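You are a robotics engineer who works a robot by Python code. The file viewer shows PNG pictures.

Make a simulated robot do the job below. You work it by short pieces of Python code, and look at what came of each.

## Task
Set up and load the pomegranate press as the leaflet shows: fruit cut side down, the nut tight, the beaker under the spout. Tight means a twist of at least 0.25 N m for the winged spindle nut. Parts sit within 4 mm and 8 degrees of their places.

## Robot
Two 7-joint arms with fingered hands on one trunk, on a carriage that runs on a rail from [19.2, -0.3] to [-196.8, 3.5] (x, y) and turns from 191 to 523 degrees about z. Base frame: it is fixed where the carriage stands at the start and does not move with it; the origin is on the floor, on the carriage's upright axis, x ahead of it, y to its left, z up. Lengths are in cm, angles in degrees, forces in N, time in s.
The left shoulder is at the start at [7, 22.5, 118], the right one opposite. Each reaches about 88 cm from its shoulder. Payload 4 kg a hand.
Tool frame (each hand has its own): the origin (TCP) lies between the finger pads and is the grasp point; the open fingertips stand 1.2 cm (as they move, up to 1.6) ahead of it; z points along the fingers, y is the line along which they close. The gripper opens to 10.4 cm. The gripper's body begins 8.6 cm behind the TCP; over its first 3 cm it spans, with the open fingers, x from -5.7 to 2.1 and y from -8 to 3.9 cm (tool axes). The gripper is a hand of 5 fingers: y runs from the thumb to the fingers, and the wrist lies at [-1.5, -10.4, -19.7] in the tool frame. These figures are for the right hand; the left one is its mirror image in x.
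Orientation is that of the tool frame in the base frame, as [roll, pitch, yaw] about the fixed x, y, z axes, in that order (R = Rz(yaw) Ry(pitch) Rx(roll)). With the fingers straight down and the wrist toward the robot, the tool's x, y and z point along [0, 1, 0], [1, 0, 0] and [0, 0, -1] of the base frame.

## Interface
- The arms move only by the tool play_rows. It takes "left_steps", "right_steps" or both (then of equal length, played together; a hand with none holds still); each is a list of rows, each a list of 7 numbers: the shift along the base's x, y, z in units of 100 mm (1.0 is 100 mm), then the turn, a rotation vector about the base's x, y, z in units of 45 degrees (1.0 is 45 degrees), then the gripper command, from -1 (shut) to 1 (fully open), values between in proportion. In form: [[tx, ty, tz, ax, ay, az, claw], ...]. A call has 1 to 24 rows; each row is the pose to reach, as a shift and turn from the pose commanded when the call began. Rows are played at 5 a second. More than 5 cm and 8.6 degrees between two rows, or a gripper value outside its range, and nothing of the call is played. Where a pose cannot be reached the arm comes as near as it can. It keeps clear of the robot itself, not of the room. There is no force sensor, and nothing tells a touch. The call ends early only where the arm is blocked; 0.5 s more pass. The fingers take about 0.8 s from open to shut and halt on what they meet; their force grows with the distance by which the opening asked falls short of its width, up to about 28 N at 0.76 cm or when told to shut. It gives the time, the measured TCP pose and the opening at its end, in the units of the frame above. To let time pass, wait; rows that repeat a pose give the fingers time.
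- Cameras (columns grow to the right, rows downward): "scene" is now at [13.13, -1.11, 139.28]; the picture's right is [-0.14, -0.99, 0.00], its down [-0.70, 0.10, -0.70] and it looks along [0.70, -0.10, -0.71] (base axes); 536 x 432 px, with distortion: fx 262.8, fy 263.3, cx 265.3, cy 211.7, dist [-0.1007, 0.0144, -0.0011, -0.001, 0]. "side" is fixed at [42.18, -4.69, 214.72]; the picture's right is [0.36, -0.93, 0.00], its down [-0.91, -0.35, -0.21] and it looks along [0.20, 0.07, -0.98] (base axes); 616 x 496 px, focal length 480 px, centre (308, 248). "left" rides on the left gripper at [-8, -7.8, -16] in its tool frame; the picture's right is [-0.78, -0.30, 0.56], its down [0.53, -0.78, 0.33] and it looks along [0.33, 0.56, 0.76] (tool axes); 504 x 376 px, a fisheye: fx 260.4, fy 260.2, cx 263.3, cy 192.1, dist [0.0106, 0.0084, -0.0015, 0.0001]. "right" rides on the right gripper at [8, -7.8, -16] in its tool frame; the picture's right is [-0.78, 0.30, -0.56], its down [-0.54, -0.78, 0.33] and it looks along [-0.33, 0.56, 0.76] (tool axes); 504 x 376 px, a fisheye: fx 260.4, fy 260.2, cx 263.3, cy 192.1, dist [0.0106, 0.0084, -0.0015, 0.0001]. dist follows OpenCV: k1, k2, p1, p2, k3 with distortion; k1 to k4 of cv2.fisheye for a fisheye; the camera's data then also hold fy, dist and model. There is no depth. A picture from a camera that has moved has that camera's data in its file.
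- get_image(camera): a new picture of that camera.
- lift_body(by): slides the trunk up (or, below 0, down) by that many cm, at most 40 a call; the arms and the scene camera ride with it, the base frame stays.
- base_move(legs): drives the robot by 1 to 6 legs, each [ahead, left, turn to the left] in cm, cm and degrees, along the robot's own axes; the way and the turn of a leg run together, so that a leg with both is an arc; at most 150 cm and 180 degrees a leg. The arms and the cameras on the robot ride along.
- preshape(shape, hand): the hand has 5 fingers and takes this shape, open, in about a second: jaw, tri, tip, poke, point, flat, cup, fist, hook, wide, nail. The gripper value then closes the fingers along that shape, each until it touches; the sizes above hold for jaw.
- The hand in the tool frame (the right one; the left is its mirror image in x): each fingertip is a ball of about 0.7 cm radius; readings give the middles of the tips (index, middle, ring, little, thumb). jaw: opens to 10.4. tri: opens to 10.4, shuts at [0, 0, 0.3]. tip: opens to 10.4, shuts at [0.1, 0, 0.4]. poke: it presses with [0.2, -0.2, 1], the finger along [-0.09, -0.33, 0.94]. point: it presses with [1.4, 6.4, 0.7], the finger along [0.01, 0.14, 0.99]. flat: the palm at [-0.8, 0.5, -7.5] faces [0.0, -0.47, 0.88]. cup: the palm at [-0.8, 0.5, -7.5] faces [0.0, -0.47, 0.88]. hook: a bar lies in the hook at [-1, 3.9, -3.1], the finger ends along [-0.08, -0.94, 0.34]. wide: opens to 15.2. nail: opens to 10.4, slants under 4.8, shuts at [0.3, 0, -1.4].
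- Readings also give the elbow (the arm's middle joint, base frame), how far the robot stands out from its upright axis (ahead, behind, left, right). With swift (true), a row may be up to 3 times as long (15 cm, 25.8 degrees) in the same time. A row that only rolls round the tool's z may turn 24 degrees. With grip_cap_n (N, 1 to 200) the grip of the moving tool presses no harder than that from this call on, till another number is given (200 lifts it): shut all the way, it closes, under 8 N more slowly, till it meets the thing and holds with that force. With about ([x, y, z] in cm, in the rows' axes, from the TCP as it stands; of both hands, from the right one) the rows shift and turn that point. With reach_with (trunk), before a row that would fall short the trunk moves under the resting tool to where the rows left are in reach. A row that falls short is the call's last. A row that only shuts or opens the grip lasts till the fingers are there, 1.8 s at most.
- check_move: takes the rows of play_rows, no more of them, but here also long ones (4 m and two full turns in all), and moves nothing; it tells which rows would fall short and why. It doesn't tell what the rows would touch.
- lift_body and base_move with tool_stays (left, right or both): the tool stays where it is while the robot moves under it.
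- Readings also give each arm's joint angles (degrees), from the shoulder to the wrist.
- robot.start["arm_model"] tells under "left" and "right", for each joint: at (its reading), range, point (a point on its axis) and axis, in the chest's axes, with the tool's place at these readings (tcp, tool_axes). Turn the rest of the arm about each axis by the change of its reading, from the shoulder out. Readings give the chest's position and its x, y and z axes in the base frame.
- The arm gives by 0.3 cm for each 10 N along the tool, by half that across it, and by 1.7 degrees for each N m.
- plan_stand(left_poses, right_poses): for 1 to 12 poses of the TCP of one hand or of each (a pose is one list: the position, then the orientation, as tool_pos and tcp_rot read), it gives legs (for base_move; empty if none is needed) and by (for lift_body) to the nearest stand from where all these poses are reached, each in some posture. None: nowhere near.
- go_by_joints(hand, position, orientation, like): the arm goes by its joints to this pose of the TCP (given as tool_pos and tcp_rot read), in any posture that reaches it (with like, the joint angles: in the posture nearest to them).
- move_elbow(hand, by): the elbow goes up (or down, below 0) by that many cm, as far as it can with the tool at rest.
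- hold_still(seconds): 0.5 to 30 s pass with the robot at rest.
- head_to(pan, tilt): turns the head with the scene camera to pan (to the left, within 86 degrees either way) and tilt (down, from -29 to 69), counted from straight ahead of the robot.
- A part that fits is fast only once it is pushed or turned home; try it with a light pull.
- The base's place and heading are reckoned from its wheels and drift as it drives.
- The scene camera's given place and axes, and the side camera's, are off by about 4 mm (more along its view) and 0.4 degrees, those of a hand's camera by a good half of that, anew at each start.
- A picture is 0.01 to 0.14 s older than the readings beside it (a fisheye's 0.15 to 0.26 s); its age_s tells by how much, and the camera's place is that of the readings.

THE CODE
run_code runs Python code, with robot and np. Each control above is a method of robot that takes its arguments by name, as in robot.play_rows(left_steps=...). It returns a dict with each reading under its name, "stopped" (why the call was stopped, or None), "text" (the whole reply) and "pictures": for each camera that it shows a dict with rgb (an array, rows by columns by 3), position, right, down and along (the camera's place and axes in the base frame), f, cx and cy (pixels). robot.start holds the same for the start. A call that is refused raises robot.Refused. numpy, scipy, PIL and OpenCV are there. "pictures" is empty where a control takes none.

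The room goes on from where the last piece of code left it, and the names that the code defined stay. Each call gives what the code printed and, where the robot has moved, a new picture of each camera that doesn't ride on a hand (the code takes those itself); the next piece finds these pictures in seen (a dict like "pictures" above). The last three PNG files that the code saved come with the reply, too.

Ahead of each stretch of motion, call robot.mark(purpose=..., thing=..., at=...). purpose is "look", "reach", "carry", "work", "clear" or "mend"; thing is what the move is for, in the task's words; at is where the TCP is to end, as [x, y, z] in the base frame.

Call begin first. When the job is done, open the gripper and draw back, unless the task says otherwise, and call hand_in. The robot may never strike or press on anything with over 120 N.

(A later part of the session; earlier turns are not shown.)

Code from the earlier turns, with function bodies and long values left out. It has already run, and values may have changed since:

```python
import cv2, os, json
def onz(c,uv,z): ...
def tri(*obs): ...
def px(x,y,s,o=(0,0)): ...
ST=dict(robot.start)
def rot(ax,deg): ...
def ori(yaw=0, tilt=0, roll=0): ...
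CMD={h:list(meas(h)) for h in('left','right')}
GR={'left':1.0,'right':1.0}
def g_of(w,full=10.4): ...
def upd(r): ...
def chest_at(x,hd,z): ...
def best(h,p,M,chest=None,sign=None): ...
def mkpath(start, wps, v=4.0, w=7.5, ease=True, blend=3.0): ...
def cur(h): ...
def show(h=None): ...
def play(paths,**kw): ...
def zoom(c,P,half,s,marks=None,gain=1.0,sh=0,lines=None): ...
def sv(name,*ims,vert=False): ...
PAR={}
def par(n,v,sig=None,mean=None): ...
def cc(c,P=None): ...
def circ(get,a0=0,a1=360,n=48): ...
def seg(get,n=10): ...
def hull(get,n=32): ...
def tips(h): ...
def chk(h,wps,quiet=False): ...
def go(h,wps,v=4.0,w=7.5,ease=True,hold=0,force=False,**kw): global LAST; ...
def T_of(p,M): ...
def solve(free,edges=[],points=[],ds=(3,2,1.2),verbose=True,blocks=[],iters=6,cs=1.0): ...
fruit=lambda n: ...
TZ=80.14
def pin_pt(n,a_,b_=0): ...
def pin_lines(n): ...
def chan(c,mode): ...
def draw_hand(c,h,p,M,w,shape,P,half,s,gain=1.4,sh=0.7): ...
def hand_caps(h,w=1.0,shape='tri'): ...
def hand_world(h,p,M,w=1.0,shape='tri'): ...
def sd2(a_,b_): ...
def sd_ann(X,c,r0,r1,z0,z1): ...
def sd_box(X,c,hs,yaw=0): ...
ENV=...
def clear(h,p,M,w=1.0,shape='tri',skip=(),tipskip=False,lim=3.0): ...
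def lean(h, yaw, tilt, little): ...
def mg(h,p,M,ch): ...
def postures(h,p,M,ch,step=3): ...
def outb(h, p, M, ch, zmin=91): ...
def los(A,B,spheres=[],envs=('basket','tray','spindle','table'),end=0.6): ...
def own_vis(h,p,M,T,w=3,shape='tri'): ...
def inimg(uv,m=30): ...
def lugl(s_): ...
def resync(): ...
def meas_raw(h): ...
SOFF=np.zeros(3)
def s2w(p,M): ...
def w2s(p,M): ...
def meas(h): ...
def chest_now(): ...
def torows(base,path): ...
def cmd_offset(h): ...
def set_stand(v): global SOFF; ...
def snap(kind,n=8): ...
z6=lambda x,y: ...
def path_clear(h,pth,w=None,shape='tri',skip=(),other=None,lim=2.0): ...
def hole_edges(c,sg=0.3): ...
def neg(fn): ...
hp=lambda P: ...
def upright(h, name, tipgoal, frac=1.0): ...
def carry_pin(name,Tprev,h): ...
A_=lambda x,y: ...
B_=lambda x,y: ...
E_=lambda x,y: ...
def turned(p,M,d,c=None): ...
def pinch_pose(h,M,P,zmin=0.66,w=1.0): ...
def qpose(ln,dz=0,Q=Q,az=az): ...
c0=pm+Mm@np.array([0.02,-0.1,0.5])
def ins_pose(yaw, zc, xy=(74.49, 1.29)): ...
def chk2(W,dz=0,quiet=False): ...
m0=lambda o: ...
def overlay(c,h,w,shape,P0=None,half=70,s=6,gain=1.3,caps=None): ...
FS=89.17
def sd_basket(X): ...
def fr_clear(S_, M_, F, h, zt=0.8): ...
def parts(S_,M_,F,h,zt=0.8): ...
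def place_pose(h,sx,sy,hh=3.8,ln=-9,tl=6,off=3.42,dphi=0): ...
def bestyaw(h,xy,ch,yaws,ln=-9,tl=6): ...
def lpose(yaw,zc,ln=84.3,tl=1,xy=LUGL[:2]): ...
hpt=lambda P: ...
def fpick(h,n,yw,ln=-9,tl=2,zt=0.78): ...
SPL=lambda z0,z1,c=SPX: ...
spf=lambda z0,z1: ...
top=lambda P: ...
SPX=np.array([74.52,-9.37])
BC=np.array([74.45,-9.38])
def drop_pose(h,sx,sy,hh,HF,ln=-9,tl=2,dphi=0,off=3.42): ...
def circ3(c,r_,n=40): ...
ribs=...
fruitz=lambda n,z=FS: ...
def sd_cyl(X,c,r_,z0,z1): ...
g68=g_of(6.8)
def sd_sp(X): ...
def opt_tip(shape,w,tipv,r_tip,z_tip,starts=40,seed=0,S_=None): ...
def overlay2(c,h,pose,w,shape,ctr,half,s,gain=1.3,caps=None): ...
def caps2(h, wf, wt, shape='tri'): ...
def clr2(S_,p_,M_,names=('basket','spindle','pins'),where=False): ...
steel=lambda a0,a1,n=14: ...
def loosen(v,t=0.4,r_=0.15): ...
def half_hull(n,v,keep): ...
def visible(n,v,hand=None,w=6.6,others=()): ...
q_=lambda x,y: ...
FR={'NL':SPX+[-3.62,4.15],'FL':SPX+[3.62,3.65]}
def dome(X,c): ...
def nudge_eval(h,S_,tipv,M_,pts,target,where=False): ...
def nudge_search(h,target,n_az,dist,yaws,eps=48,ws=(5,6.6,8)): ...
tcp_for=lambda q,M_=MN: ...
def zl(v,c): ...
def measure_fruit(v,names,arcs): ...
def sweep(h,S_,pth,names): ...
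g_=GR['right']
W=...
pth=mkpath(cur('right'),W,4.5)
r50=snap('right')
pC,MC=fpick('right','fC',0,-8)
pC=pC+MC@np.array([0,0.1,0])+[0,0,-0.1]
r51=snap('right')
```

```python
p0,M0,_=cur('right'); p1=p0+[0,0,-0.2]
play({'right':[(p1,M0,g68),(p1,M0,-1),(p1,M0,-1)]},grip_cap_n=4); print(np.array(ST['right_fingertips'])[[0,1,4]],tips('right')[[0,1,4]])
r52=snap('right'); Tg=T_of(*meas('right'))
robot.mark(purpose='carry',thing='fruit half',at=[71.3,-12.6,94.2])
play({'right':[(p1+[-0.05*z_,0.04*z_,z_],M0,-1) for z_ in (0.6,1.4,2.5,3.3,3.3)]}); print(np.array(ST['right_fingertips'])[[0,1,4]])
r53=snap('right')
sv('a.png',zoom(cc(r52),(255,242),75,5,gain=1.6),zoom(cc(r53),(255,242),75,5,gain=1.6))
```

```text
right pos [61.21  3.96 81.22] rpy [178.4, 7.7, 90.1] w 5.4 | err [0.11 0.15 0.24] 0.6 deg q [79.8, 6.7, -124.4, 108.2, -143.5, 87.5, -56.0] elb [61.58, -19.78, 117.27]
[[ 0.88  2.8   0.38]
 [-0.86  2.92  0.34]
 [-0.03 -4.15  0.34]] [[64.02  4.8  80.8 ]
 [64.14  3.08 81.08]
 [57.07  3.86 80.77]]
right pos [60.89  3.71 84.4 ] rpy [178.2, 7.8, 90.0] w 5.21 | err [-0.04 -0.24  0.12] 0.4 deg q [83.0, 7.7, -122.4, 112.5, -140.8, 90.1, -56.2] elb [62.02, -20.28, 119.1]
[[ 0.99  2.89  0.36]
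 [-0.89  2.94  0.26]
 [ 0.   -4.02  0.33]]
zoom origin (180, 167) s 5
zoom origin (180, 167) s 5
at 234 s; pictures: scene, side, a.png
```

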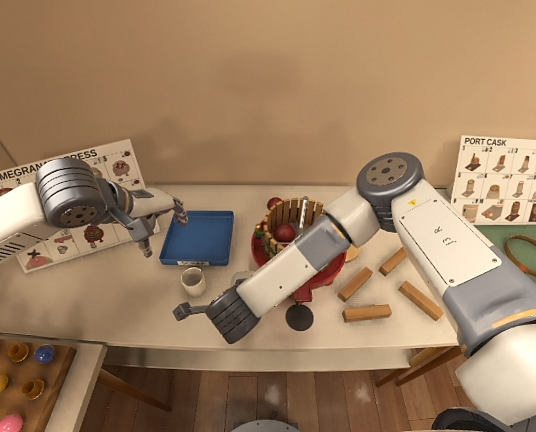

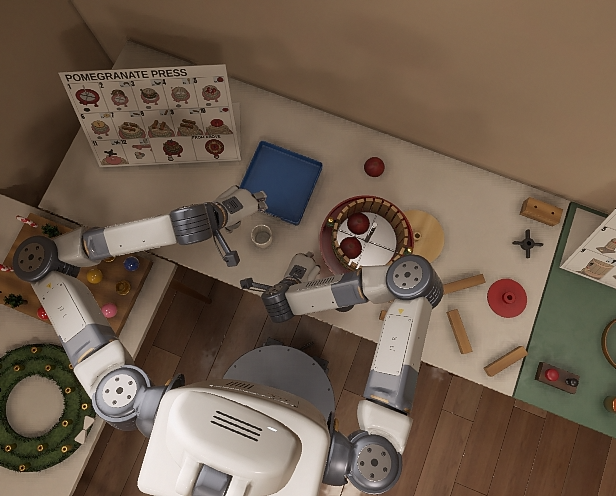

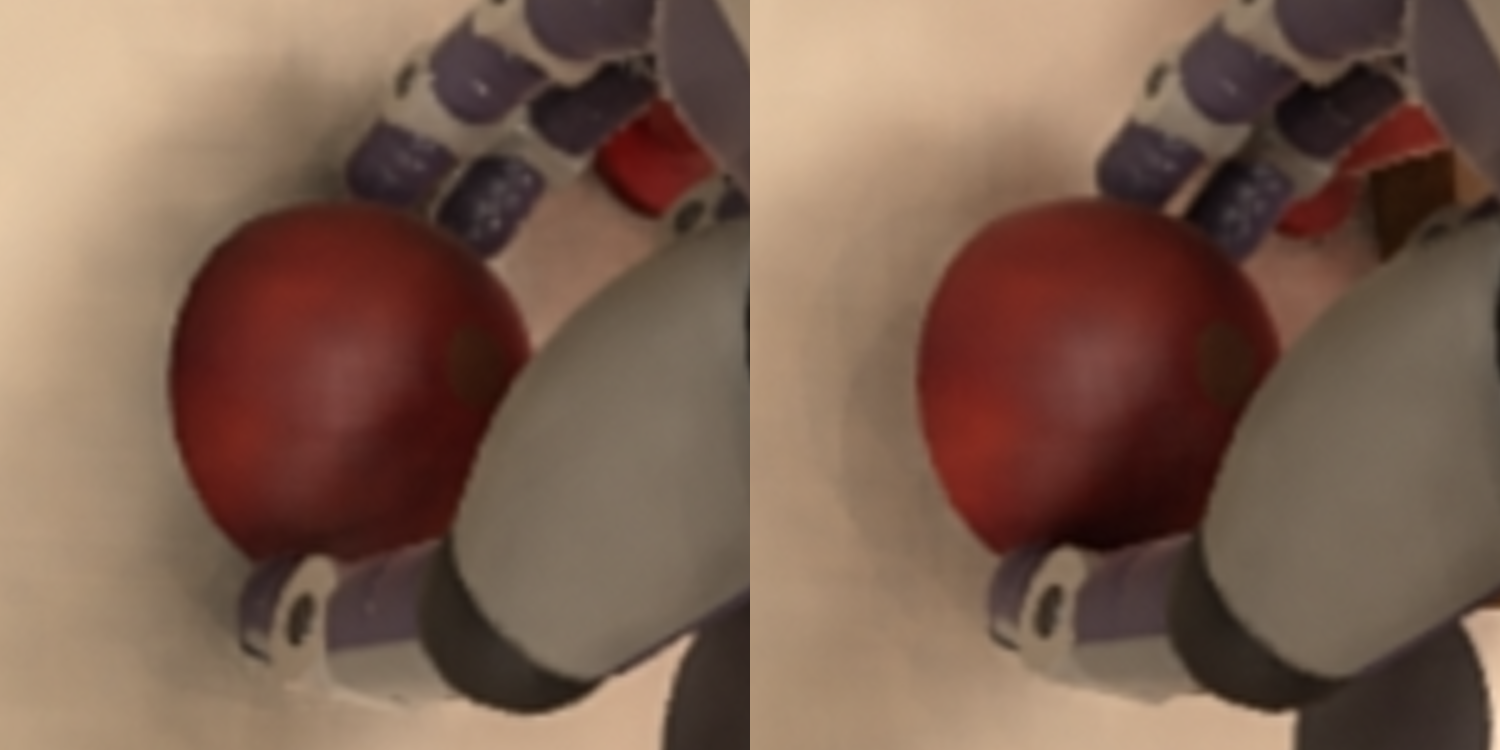

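```python
solve(['fC'],[(r52,fruit('fC'),'red')])
HF3=(np.linalg.inv(Tg)@np.array([*PAR['fC'],TZ,1]))[:3]; print('fruit base in tool',HF3); ENV.pop('fC',None)
def aim_pose(h,goal,yw,ln,hh,HF,k=0.85,tl=2):
    s=1 if h=='left' else -1; u=lambda a_:np.array([np.cos(np.radians(a_)),np.sin(np.radians(a_))])
    F=SPX+np.array(goal)-k*(0.74*u(yw+90*s)+0.28*u(yw)); M_=lean(h,yw,tl,ln); return np.array([*F,FS+hh])-M_@HF,M_
for yw in (-38,-28,-20):
    print(yw,m0(outb('right',*aim_pose('right',(-3.45,-3.45),yw,-8,4,HF3),chest_now())),[(ln,hh,clr2(caps2('right',6.5,6.8),*aim_pose('right',(-3.45,-3.45),yw,ln,hh,HF3),names=('basket','spindle'))) for ln,hh in ((-6,4),(-8,3.6),(-8,4),(-9,4))])
```

```text
fC [60.67  3.96] +- [0.03 0.02]
edges Ri169:12/0.24
fruit base in tool [ 0.15 -0.57  1.05]
-38 21 [(-6, 4, {'basket': 0.35, 'spindle': 0.69}), (-8, 3.6, {'basket': 0.28, 'spindle': 0.34}), (-8, 4, {'basket': 0.57, 'spindle': 0.34}), (-9, 4, {'basket': 0.69, 'spindle': 0.17})]
-28 25 [(-6, 4, {'basket': 0.42, 'spindle': 0.54}), (-8, 3.6, {'basket': 0.37, 'spindle': 0.21}), (-8, 4, {'basket': 0.64, 'spindle': 0.21}), (-9, 4, {'basket': 0.76, 'spindle': 0.05})]
-20 26 [(-6, 4, {'basket': 0.37, 'spindle': 0.34}), (-8, 3.6, {'basket': 0.45, 'spindle': 0.03}), (-8, 4, {'basket': 0.45, 'spindle': 0.03}), (-9, 4, {'basket': 0.49, 'spindle': -0.12})]
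at 234 s; pictures: none, as the robot has not moved
```

```python
import inspect,time
print(list(ENV.keys()))
show()
```

```text
['table', 'wall', 'holder', 'basket', 'hoop', 'tray', 'spindle', 'lugs', 'nut', 'disc', 'beaker', 'fA', 'spout', 'pins', 'blue']
left pos [ 66.01  20.08 104.1 ] rpy [179.8, -5.2, 60.2] w 8.04 | err [0.01 0.08 0.1 ] 0.3 deg q [70.5, 53.8, -68.2, 124.6, 60.7, -71.5, 30.8] elb [39.9, 51.76, 117.88]
right pos [60.89  3.71 84.4 ] rpy [178.2, 7.8, 90.0] w 5.21 | err [-0.04 -0.24  0.12] 0.4 deg q [83.0, 7.7, -122.4, 112.5, -140.8, 90.1, -56.2] elb [62.02, -20.28, 119.1]
at 234 s; pictures: none, as the robot has not moved
```

```python
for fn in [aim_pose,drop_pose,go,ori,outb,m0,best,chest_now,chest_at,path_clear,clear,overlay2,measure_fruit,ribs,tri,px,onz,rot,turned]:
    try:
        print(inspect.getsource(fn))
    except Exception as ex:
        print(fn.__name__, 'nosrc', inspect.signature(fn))
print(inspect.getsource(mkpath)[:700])
print(FR, HF3, SOFF)
s0=snap('side'); c0=snap('scene',1)
sv('a.png',s0['rgb']); sv('b.png',cv2.resize(c0['rgb'],None,fx=2,fy=2,interpolation=cv2.INTER_CUBIC))
```

```text
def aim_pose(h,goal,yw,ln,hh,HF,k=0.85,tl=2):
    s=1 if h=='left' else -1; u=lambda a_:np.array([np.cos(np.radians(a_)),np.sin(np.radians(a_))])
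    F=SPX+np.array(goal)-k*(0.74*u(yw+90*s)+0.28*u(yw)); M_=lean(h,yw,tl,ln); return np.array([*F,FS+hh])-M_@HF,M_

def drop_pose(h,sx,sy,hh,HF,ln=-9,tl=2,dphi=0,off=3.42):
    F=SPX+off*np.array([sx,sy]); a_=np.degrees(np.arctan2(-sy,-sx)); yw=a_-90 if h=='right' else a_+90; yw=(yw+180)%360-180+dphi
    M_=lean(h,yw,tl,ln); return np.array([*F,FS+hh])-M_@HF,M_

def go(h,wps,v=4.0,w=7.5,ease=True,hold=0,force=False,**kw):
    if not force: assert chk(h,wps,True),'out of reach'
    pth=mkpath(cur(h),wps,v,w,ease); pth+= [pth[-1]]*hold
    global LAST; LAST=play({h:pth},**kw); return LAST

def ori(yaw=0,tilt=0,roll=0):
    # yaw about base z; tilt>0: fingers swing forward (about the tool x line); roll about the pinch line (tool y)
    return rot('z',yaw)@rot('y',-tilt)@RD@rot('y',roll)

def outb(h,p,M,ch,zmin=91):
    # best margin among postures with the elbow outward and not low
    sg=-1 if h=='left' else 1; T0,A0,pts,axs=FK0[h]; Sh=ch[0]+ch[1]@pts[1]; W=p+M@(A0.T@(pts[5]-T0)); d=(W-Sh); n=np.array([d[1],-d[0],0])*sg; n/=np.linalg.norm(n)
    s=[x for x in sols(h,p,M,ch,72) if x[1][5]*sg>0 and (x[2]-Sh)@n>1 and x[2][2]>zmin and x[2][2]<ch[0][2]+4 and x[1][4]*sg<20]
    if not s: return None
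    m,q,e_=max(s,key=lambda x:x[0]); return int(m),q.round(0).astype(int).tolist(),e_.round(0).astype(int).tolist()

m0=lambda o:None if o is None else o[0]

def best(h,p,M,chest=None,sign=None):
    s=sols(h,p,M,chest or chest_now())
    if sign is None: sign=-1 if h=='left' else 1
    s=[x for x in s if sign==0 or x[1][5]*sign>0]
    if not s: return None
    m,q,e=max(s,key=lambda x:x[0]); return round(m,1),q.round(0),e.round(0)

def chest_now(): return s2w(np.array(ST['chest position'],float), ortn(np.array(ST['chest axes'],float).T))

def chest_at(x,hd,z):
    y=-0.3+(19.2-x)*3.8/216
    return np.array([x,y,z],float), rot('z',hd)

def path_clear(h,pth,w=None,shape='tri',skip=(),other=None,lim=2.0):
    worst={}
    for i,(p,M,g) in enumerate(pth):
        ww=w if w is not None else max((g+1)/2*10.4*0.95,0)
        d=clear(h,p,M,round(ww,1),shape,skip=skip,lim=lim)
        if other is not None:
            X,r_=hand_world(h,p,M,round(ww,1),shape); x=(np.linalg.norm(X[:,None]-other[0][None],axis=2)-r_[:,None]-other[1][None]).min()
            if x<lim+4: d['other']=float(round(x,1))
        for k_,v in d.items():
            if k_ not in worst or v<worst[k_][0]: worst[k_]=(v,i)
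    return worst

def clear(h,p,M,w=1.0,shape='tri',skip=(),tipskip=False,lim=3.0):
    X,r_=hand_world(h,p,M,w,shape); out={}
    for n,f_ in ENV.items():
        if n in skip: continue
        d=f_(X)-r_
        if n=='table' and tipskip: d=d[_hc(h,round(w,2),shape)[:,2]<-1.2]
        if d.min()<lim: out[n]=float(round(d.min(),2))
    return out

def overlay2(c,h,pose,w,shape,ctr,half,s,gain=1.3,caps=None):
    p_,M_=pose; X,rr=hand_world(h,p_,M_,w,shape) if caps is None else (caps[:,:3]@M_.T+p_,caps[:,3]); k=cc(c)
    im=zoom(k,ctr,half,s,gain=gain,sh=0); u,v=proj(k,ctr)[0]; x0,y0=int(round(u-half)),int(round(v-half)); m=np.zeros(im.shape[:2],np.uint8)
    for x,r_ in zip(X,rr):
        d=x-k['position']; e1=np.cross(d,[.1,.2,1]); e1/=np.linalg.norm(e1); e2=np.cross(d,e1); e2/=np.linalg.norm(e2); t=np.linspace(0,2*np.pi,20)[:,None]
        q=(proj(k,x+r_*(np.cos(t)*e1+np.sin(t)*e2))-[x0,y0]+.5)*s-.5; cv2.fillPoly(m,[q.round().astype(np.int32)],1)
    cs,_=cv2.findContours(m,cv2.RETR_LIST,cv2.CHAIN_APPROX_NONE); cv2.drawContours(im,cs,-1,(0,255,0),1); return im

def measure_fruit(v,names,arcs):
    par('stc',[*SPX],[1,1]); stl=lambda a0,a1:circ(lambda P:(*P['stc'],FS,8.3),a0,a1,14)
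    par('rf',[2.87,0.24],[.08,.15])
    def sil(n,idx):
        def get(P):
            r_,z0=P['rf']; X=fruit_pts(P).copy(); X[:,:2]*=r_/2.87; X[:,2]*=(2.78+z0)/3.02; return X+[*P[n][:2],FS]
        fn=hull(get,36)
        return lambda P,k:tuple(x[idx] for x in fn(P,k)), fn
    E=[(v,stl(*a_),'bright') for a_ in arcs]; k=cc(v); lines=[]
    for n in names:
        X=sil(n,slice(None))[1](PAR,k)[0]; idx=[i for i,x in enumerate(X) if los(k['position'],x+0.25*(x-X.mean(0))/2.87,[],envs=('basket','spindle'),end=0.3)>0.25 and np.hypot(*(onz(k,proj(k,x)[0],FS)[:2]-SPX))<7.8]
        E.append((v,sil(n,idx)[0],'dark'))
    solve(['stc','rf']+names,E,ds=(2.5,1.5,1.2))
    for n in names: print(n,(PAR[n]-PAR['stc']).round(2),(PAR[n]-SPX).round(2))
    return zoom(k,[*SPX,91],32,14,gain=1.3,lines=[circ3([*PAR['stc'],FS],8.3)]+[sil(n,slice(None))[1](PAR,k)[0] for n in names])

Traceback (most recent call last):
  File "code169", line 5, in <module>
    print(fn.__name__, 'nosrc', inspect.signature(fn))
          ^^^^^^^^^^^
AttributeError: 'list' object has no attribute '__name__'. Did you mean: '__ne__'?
at 234 s; pictures: none, as the robot has not moved
```

```python
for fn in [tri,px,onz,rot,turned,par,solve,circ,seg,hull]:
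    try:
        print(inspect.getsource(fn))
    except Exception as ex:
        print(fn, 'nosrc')
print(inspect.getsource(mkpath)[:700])
print(FR, HF3, SOFF, len(ribs))
s0=snap('side'); c0=snap('scene',1)
sv('a.png',cv2.resize(s0['rgb'],None,fx=2,fy=2,interpolation=cv2.INTER_CUBIC)); sv('b.png',cv2.resize(c0['rgb'],None,fx=2,fy=2,interpolation=cv2.INTER_CUBIC))
```

```text
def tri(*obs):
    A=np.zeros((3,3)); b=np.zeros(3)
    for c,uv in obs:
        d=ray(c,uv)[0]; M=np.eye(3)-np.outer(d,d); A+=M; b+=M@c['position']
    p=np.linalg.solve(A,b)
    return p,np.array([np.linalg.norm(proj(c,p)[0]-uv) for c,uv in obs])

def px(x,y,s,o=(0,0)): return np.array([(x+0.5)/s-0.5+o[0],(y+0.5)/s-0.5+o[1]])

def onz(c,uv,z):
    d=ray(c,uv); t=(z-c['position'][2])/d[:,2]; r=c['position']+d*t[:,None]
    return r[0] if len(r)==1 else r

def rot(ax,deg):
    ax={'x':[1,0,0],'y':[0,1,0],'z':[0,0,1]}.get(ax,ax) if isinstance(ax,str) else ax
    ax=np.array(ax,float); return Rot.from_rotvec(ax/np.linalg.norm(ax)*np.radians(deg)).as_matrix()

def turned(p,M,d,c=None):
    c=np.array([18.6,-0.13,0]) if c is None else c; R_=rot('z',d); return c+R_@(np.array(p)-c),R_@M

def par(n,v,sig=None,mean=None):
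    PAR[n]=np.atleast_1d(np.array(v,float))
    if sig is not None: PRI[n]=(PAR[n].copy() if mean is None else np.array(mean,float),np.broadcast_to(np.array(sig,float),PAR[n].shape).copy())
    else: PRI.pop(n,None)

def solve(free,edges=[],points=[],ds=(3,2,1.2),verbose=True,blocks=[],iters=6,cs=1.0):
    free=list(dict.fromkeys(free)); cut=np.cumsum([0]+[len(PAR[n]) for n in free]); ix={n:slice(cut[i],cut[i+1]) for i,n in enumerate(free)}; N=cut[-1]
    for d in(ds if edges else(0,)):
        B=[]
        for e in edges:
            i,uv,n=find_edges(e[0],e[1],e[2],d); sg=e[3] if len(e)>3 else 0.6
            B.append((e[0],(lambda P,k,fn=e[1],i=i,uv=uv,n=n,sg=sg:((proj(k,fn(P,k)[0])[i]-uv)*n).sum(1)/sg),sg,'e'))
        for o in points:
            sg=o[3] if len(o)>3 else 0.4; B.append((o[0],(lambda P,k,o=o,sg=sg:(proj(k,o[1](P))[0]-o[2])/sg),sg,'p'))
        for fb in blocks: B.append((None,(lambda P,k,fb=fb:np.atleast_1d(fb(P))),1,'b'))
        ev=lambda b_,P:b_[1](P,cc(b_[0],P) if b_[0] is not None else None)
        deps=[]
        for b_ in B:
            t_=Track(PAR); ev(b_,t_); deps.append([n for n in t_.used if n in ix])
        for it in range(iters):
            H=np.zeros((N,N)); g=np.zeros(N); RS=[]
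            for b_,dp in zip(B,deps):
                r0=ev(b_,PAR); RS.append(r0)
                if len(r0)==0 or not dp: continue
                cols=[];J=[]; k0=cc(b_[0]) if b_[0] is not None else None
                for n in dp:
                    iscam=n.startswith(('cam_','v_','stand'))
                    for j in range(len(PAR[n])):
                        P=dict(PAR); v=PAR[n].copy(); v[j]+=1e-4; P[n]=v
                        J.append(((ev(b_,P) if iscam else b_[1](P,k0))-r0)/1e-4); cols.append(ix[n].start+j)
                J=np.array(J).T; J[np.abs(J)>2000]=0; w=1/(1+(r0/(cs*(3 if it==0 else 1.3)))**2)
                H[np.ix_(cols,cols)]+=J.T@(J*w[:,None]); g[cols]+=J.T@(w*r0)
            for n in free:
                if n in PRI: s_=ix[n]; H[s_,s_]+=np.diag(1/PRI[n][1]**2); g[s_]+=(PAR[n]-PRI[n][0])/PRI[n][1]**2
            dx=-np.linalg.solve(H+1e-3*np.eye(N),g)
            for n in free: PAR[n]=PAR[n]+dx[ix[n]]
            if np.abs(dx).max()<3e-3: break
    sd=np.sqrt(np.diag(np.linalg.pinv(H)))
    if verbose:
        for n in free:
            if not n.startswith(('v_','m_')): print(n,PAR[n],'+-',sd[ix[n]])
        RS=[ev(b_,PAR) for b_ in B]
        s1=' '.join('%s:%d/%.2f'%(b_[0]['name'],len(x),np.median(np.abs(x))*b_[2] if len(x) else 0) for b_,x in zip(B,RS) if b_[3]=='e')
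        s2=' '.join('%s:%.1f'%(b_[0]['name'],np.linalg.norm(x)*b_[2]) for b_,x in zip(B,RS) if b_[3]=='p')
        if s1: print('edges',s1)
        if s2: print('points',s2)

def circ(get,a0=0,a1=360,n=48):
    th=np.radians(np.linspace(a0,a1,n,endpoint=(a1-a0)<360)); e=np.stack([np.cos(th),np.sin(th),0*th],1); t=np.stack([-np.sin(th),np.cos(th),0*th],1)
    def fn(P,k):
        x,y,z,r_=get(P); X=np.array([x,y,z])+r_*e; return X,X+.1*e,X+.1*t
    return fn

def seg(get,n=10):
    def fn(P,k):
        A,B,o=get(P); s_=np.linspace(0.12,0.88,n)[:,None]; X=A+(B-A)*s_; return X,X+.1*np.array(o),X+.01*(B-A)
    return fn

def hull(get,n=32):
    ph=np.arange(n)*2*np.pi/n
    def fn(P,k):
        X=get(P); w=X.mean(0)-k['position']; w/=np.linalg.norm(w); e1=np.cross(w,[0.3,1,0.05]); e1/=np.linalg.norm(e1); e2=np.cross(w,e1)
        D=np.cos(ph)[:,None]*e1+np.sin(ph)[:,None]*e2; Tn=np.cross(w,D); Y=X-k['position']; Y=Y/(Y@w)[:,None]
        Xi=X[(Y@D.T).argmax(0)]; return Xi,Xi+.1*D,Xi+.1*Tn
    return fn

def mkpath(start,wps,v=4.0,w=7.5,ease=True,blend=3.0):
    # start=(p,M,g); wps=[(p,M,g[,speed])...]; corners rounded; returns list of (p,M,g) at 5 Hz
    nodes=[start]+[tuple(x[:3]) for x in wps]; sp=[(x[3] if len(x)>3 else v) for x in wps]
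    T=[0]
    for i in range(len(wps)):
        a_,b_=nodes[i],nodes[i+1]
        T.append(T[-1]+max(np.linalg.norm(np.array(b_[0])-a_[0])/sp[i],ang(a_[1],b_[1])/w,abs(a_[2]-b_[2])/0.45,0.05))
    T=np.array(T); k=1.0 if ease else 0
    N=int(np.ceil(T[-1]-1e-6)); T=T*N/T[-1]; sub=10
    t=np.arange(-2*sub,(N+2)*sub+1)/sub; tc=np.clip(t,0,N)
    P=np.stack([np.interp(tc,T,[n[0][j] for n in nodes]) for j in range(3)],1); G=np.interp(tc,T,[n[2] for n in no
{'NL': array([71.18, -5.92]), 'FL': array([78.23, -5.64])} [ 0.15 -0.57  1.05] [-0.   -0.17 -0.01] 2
at 234 s; pictures: a.png, b.png
```

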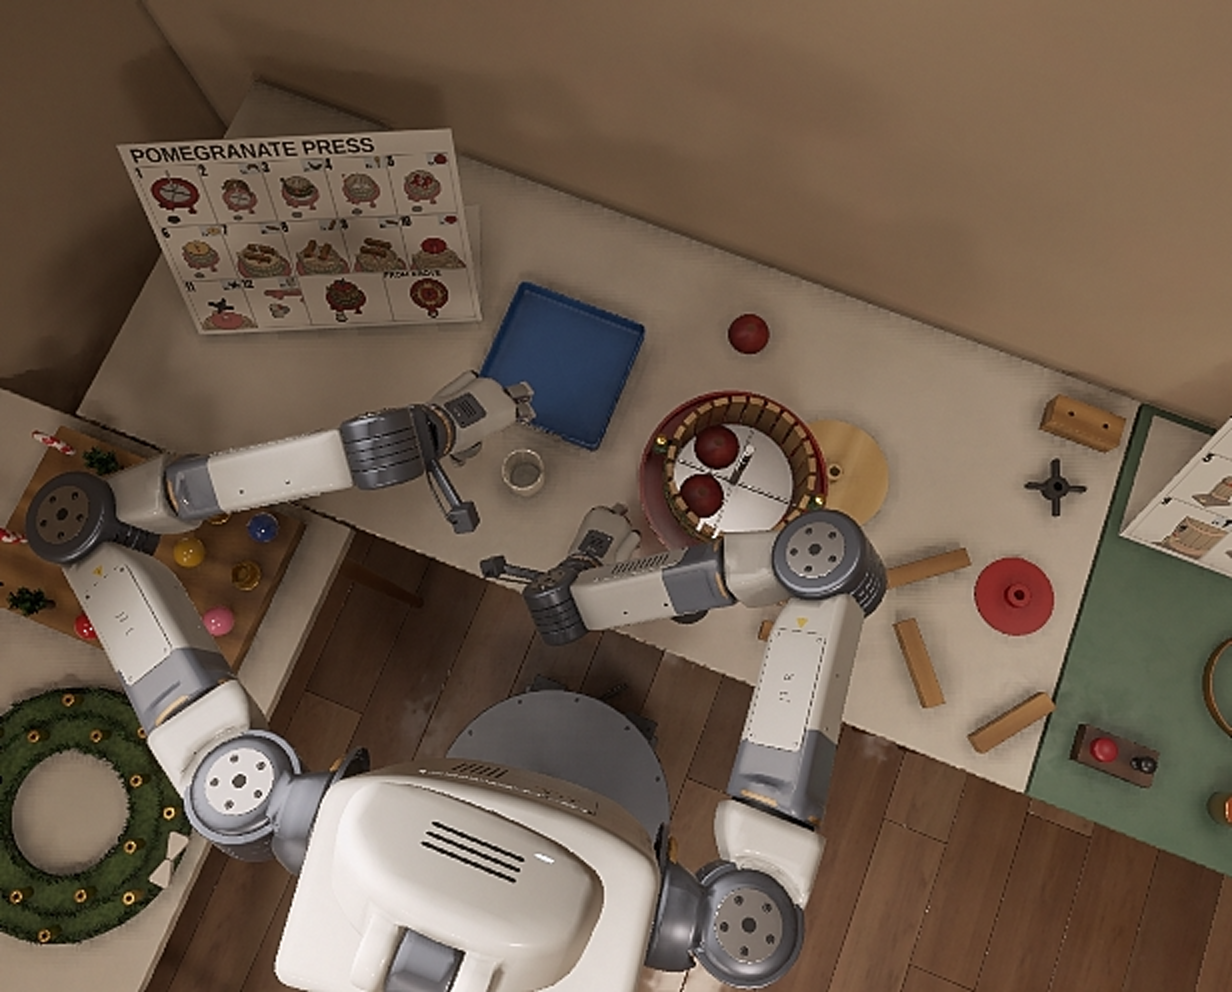

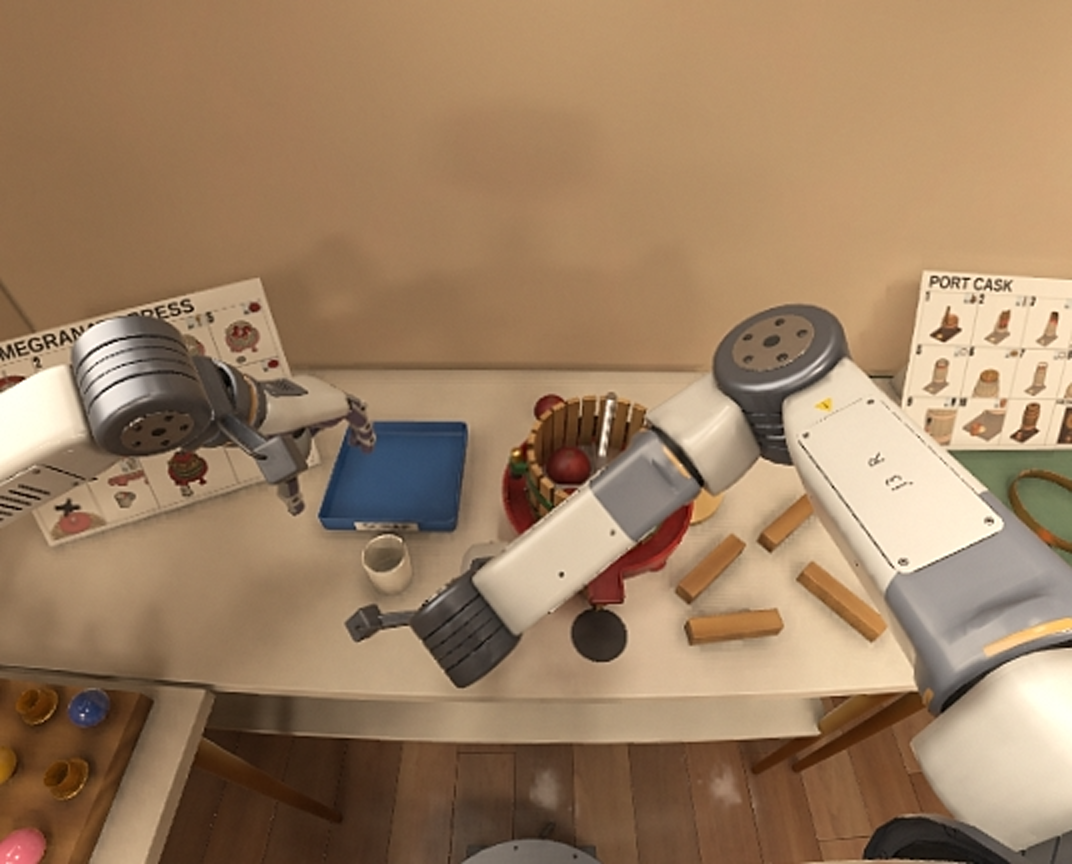

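```python
h='right'
S_=caps2(h,5.6,6.4)
for yw in(-28,-33,-38):
  for ln in(-5,-6.5,-8):
    p,M=aim_pose(h,(-3.45,-3.45),yw,ln,4.0,HF3)
    print(yw,ln,p.round(2),clr2(caps2(h,6.8,6.8),p,M,where=True),clr2(caps2(h,4.4,6.4),p,M),outb(h,p,M,chest_now()))
print(CMD['right'],GR)
# fruit as spheres in tool frame
def fruit_sph(HF,M):
    up=M.T@np.array([0,0,1.]); e1=np.cross(up,[0,1,0]); e1/=np.linalg.norm(e1); e2=np.cross(up,e1)
    return np.array([[*(HF+0.5*up+2.5*(np.cos(t)*e1+np.sin(t)*e2)),0.5] for t in np.linspace(0,2*np.pi,24,endpoint=False)])
FSP=fruit_sph(HF3,CMD['right'][1])
```

```text
-28 -5 [ 71.6  -12.45  94.25] {'basket': (0.3, [-4.2, 0.3, -4.4]), 'spindle': (0.71, [0.6, 1.4, -8.5]), 'pins': (3.31, [-1.0, 5.3, -2.7])} {'basket': 0.3, 'spindle': 0.71, 'pins': 3.38} (24, [96, 35, -117, 116, -128, 91, -59], [59, -36, 126])
-28 -6.5 [ 71.61 -12.42  94.25] {'basket': (0.47, [-4.2, 0.3, -4.4]), 'spindle': (0.46, [0.6, 1.4, -8.5]), 'pins': (3.4, [-1.0, 4.9, -1.5])} {'basket': 0.47, 'spindle': 0.46, 'pins': 3.48} (23, [96, 34, -116, 115, -127, 92, -60], [59, -36, 126])
-28 -8 [ 71.62 -12.4   94.25] {'basket': (0.64, [-4.2, 0.3, -4.4]), 'spindle': (0.21, [0.6, 1.4, -8.5]), 'pins': (3.46, [-1.0, 4.6, -1.0])} {'basket': 0.64, 'spindle': 0.21, 'pins': 3.58} (25, [100, 32, -121, 114, -124, 90, -58], [60, -35, 128])
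-33 -5 [ 71.63 -12.5   94.25] {'basket': (0.27, [-4.2, 0.3, -4.4]), 'spindle': (0.83, [0.6, 1.4, -8.5]), 'pins': (2.85, [-1.0, 5.3, -2.7])} {'basket': 0.27, 'spindle': 0.83, 'pins': 2.93} (25, [100, 32, -121, 115, -123, 90, -53], [60, -35, 128])
-33 -6.5 [ 71.64 -12.47  94.25] {'basket': (0.44, [-4.2, 0.3, -4.4]), 'spindle': (0.59, [0.6, 1.4, -8.5]), 'pins': (2.94, [-1.0, 5.3, -2.7])} {'basket': 0.44, 'spindle': 0.59, 'pins': 3.03} (24, [99, 31, -121, 114, -122, 91, -54], [60, -34, 128])
-33 -8 [ 71.66 -12.45  94.25] {'basket': (0.6, [-4.2, 0.3, -4.4]), 'spindle': (0.34, [0.5, 0.4, -9.1]), 'pins': (3.04, [-1.0, 5.1, -2.1])} {'basket': 0.6, 'spindle': 0.34, 'pins': 3.14} (23, [99, 31, -120, 113, -121, 92, -55], [60, -34, 128])
-38 -5 [ 71.65 -12.55  94.25] {'basket': (0.24, [-4.2, 0.3, -4.4]), 'spindle': (0.87, [0.5, 0.4, -9.1]), 'pins': (2.4, [-1.0, 5.3, -2.7])} {'basket': 0.24, 'spindle': 0.87, 'pins': 2.5} (23, [99, 31, -120, 113, -121, 92, -50], [60, -34, 128])
-38 -6.5 [ 71.67 -12.52  94.25] {'basket': (0.41, [-4.2, 0.3, -4.4]), 'spindle': (0.6, [0.5, 0.4, -9.1]), 'pins': (2.49, [-1.0, 5.3, -2.7])} {'basket': 0.41, 'spindle': 0.6, 'pins': 2.6} (22, [99, 30, -120, 112, -120, 93, -51], [60, -34, 128])
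-38 -8 [ 71.69 -12.5   94.25] {'basket': (0.57, [-4.2, 0.3, -4.4]), 'spindle': (0.34, [0.5, 0.4, -9.1]), 'pins': (2.58, [-1.0, 5.3, -2.7])} {'basket': 0.57, 'spindle': 0.34, 'pins': 2.7} (21, [98, 29, -119, 111, -119, 94, -52], [60, -33, 128])
[array([60.93,  3.95, 84.28]), array([[ 0.  ,  1.  ,  0.03],
       [ 0.99,  0.  , -0.14],
       [-0.14,  0.03, -0.99]])] {'left': 0.5384615384615383, 'right': -1}
at 234 s; pictures: none, as the robot has not moved
```

```python
pT,MT=aim_pose(h,(-3.45,-3.45),-33,-6.5,4.0,HF3)
p0,M0=CMD['right']
W=[(np.array([60.7,4.2,92.5]),M0,-1),(np.array([62.5,2.0,102.0]),lean(h,-8,2,-8),-1),(np.array([67.8,-8.5,103.5]),lean(h,-26,2,-7),-1),(pT+[0,0,7.6],MT,-1,3.0)]
pth=mkpath(cur(h),W,4.0,7.5)
names=[n for n in ENV if n not in('fA',)]
print(len(pth),sweep(h,caps2(h,4.4,6.4),pth,names))
print(sweep(h,FSP,pth,names))
for x in pth: print(x[0].round(1),outb(h,x[0],x[1],chest_now()))
chk(h,W)
```

```text
11 {'table': 4.94, 'wall': 33.77, 'holder': 45.66, 'basket': 3.35, 'hoop': 4.96, 'tray': 1.97, 'spindle': 0.62, 'lugs': 6.81, 'nut': 41.36, 'disc': 19.8, 'beaker': 9.2, 'spout': 6.71, 'pins': 5.75, 'blue': 10.93}
{'table': 4.94, 'wall': 36.02, 'holder': 47.09, 'basket': 3.1, 'hoop': 5.34, 'tray': 4.0, 'spindle': 0.82, 'lugs': 7.1, 'nut': 42.29, 'disc': 19.91, 'beaker': 9.34, 'spout': 8.12, 'pins': 6.2, 'blue': 12.18}
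[60.9  4.  86.2] (23, [85, 7, -121, 114, -138, 91, -56], [62, -20, 120])
[60.8  4.1 89.9] (24, [94, 5, -122, 117, -131, 89, -53], [62, -19, 126])
[60.9  3.9 93.6] (22, [96, 8, -117, 120, -127, 92, -56], [62, -21, 127])
[61.6  3.1 97.3] (14, [94, 12, -108, 121, -125, 100, -61], [62, -23, 126])
[ 62.3   2.2 100.8] (10, [95, 15, -102, 122, -121, 104, -62], [62, -25, 127])
[ 63.7  -0.3 102.3] (7, [94, 19, -99, 122, -121, 108, -63], [62, -27, 126])
[ 65.3  -3.6 102.8] (8, [97, 24, -101, 123, -119, 107, -62], [61, -30, 128])
[ 67.   -7.  103.3] (5, [95, 30, -98, 122, -120, 109, -63], [60, -33, 126])
[ 68.8  -9.6 103.1] (7, [96, 34, -100, 121, -120, 107, -63], [60, -35, 127])
[ 70.7 -11.5 102.3] (9, [96, 36, -101, 118, -121, 105, -64], [59, -37, 127])
[ 71.6 -12.5 101.9] (10, [96, 37, -102, 117, -121, 104, -64], [59, -37, 127])
every row is in reach
at 234 s; pictures: scene, side
```

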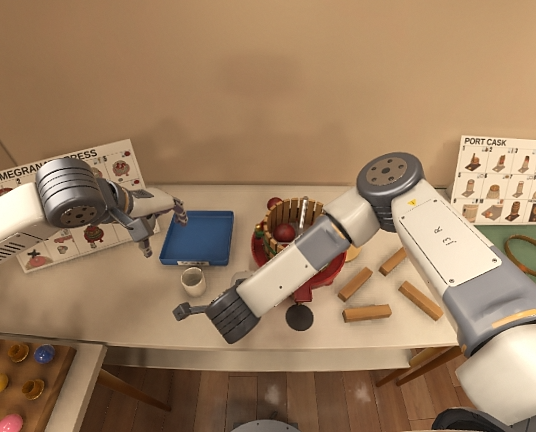

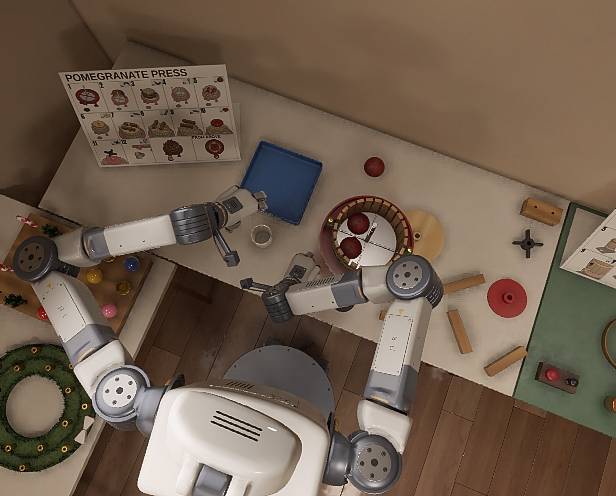

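```python
W=[(np.array([60.7,4.2,92.5]),M0,-1),(np.array([62.2,2.2,101.2]),lean(h,-8,2,-8),-1),(np.array([67.6,-8.7,102.2]),lean(h,-26,2,-7),-1),(pT+[-0.2,-0.2,6.8],MT,-1,2.6)]
pth=mkpath(cur(h),W,3.4,7.5)
print(len(pth),sweep(h,caps2(h,4.4,6.4),pth,['basket','tray','spindle','pins']),sweep(h,FSP,pth,['basket','tray','spindle']))
robot.mark(purpose='carry',thing='fruit half',at=[float(x) for x in pT])
go(h,W,3.4,7.5,hold=1)
R1=snap('right'); k=cc(R1)
p,M=meas(h)
print(R1['tips'].round(2))
im=zoom(k,[*SPX+[-3.45,-3.45],FS],(200,150),2.6,gain=1.2,lines=[*ribs,circ3([*SPX+[-3.45,-3.45],FS],2.9),circ3([*BC,98.06],8.52),np.array([[*SPX,FS],[*SPX,106.33]]),circ3(p+M@HF3,2.9)])
sv('a.png',im)
```

```text
12 {'basket': 2.42, 'tray': 1.96, 'spindle': 0.83, 'pins': 5.09} {'basket': 2.26, 'tray': 3.97, 'spindle': 1.11}
right pos [ 71.52 -12.67 100.79] rpy [178.1, 6.6, 56.5] w 5.17 | err [ 0.07  0.   -0.26] 0.3 deg q [102.8, 35.4, -111.7, 116.9, -117.4, 98.1, -60.0] elb [58.77, -36.36, 129.84]
[[ 0.99  2.89  0.36]
 [-0.89  2.94  0.26]
 [-2.48 -0.61 -6.23]
 [-3.68 -0.57 -6.78]
 [-0.09 -3.91  0.32]]
zoom origin (-9, 107) s 2.6
at 237 s; pictures: scene, side, a.png
```

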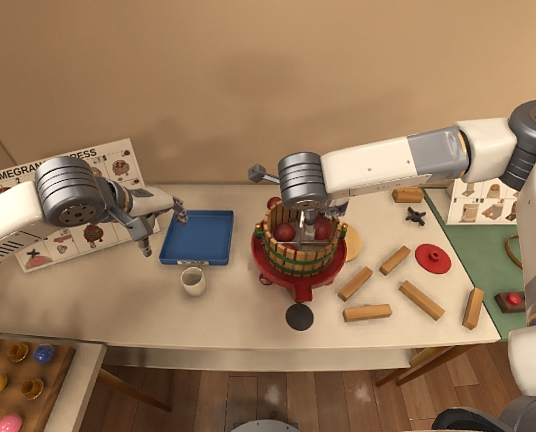

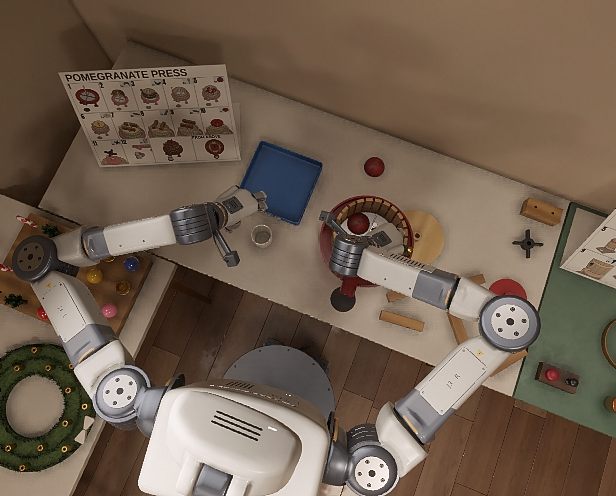

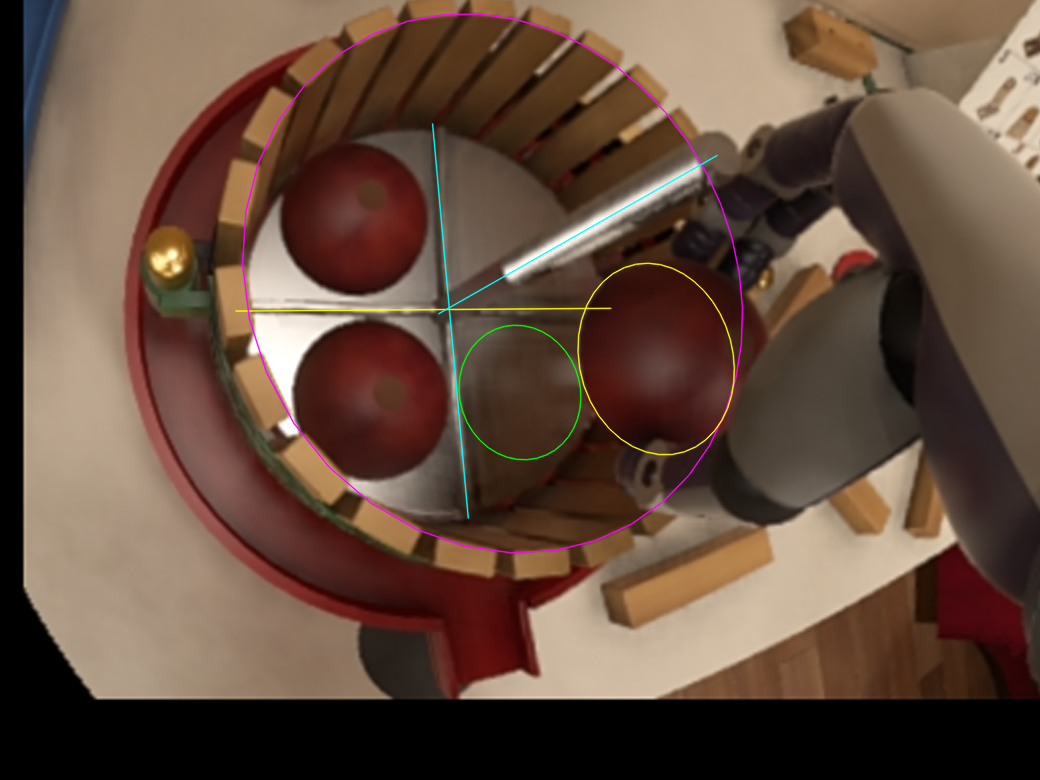

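```python
im=zoom(k,[*SPX,FS+3],(90,75),6,gain=1.5)
im2=zoom(k,[*SPX,FS+3],(90,75),6,gain=1.5,lines=[*ribs,circ3([*SPX,106.33],0.5),circ3([*SPX,96.6],0.5),circ3([*SPX,FS],0.5),circ3(p+M@HF3,2.9),circ3([*BC,98.06],8.52)])
sv('a.png',im); sv('b.png',im2); print(ribs)
```

```text
zoom origin (79, 146) s 6
zoom origin (79, 146) s 6
[array([[66.22, -9.37, 89.67],
       [82.82, -9.37, 89.67]]), array([[ 74.52, -17.67,  89.67],
       [ 74.52,  -1.07,  89.67]])]
at 237 s; pictures: a.png, b.png
```

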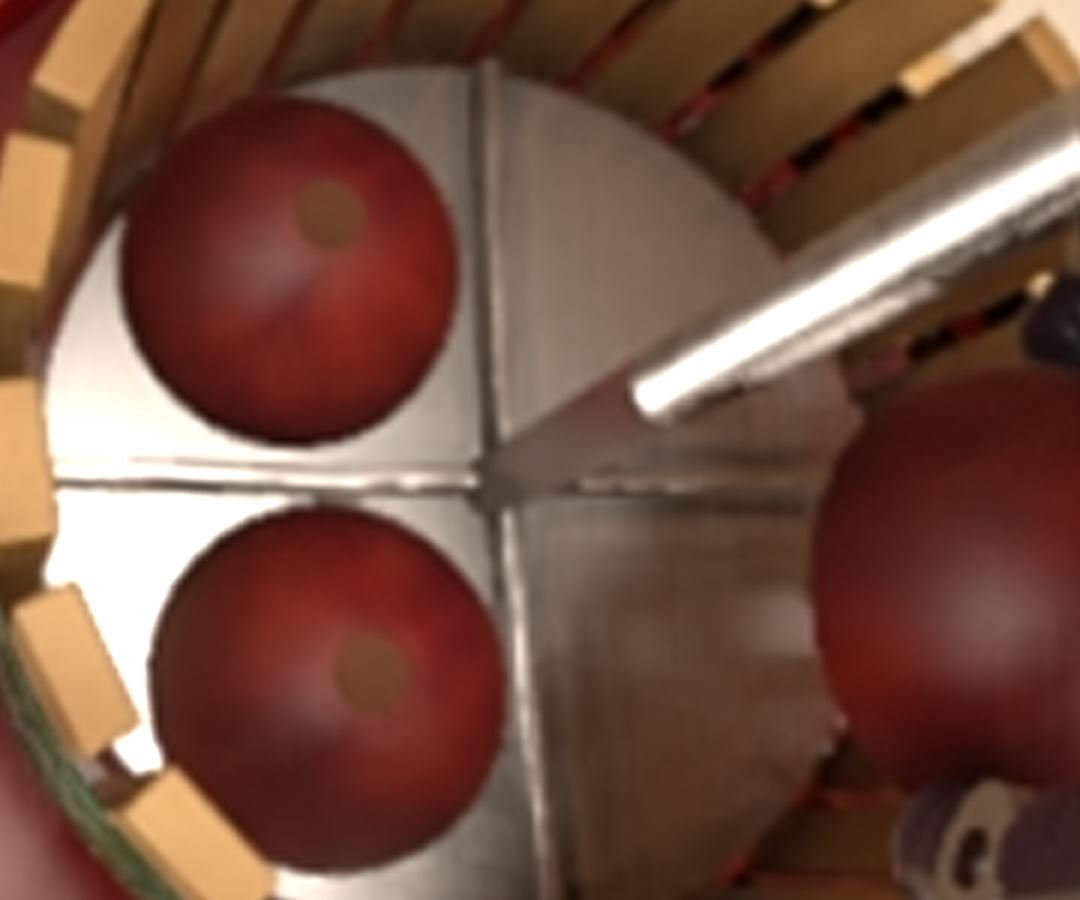

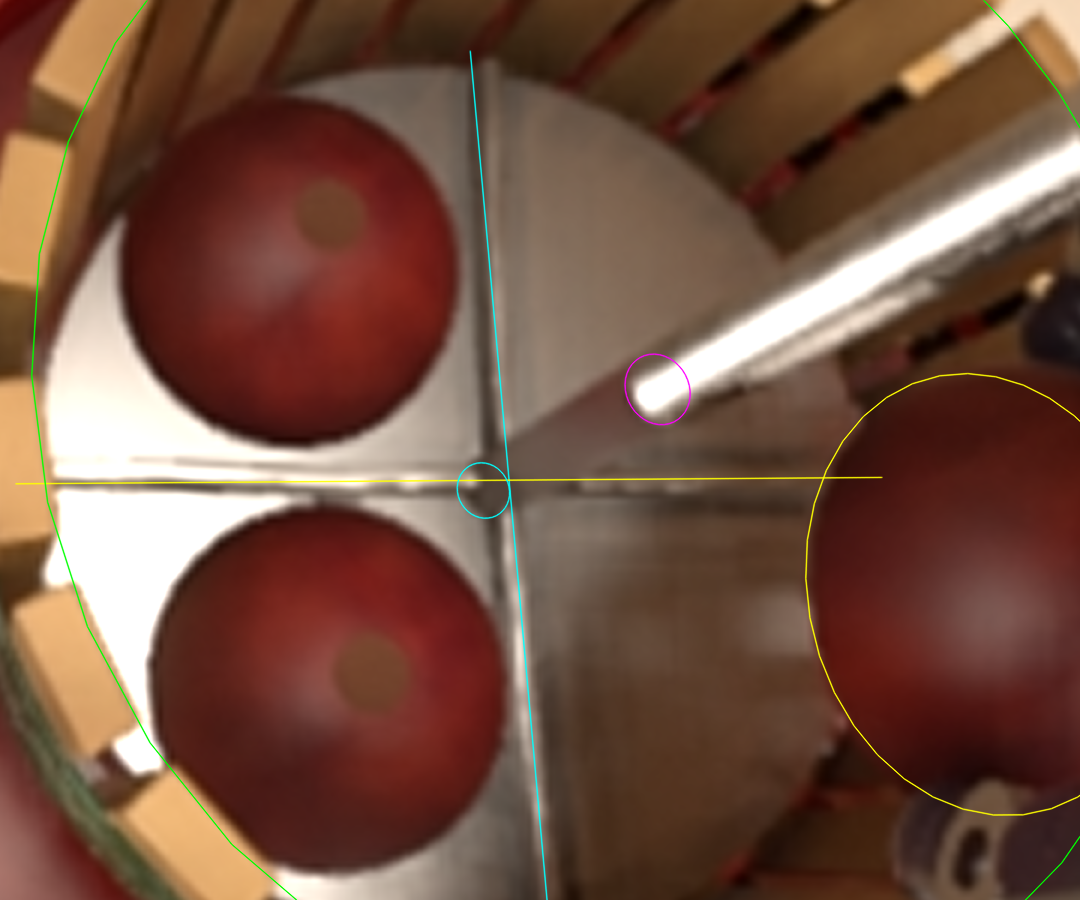

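```python
go(h,[(pT+[-0.1,-0.1,3.0],MT,-1,2.2),(pT+[-0.03,0,0.1],MT,-1,1.4)],hold=1)
R2=snap('right'); k=cc(R2); p,M=meas(h)
print(R2['tips'].round(2), (p+M@HF3-[*SPX,FS]).round(2), (pT+MT@HF3-[*SPX,FS]).round(2))
print(clr2(caps2(h,6.8,6.8),p,M,where=True))
dl=lambda A,B:np.linspace(A,B,20)
RIBS=[dl(*r_) for r_ in ribs]
im=zoom(k,[*SPX+[-1,-1],FS+3],(130,105),4,gain=1.5,lines=[*RIBS,circ3([*SPX,96.6],0.5),circ3(p+M@HF3,2.9),circ3([*BC,98.06],8.52),circ3([*SPX,106.33],0.5)])
sv('a.png',im)
```

```text
right pos [ 71.54 -12.45  94.28] rpy [177.9, 6.4, 56.6] w 5.17 | err [-0.08  0.02 -0.07] 0.2 deg q [95.7, 33.3, -115.7, 114.2, -124.5, 94.4, -55.9] elb [59.68, -35.19, 125.93]
[[ 0.99  2.89  0.36]
 [-0.89  2.94  0.26]
 [-2.48 -0.61 -6.23]
 [-3.68 -0.57 -6.78]
 [-0.09 -3.91  0.32]] [-3.41 -2.77  4.03] [-3.31 -2.79  4.  ]
{'basket': (0.42, [-4.2, 0.3, -4.4]), 'spindle': (0.63, [0.6, 1.4, -8.5]), 'pins': (2.92, [-1.0, 5.3, -2.7])}
zoom origin (85, 111) s 4
at 238 s; pictures: scene, side, a.png
```

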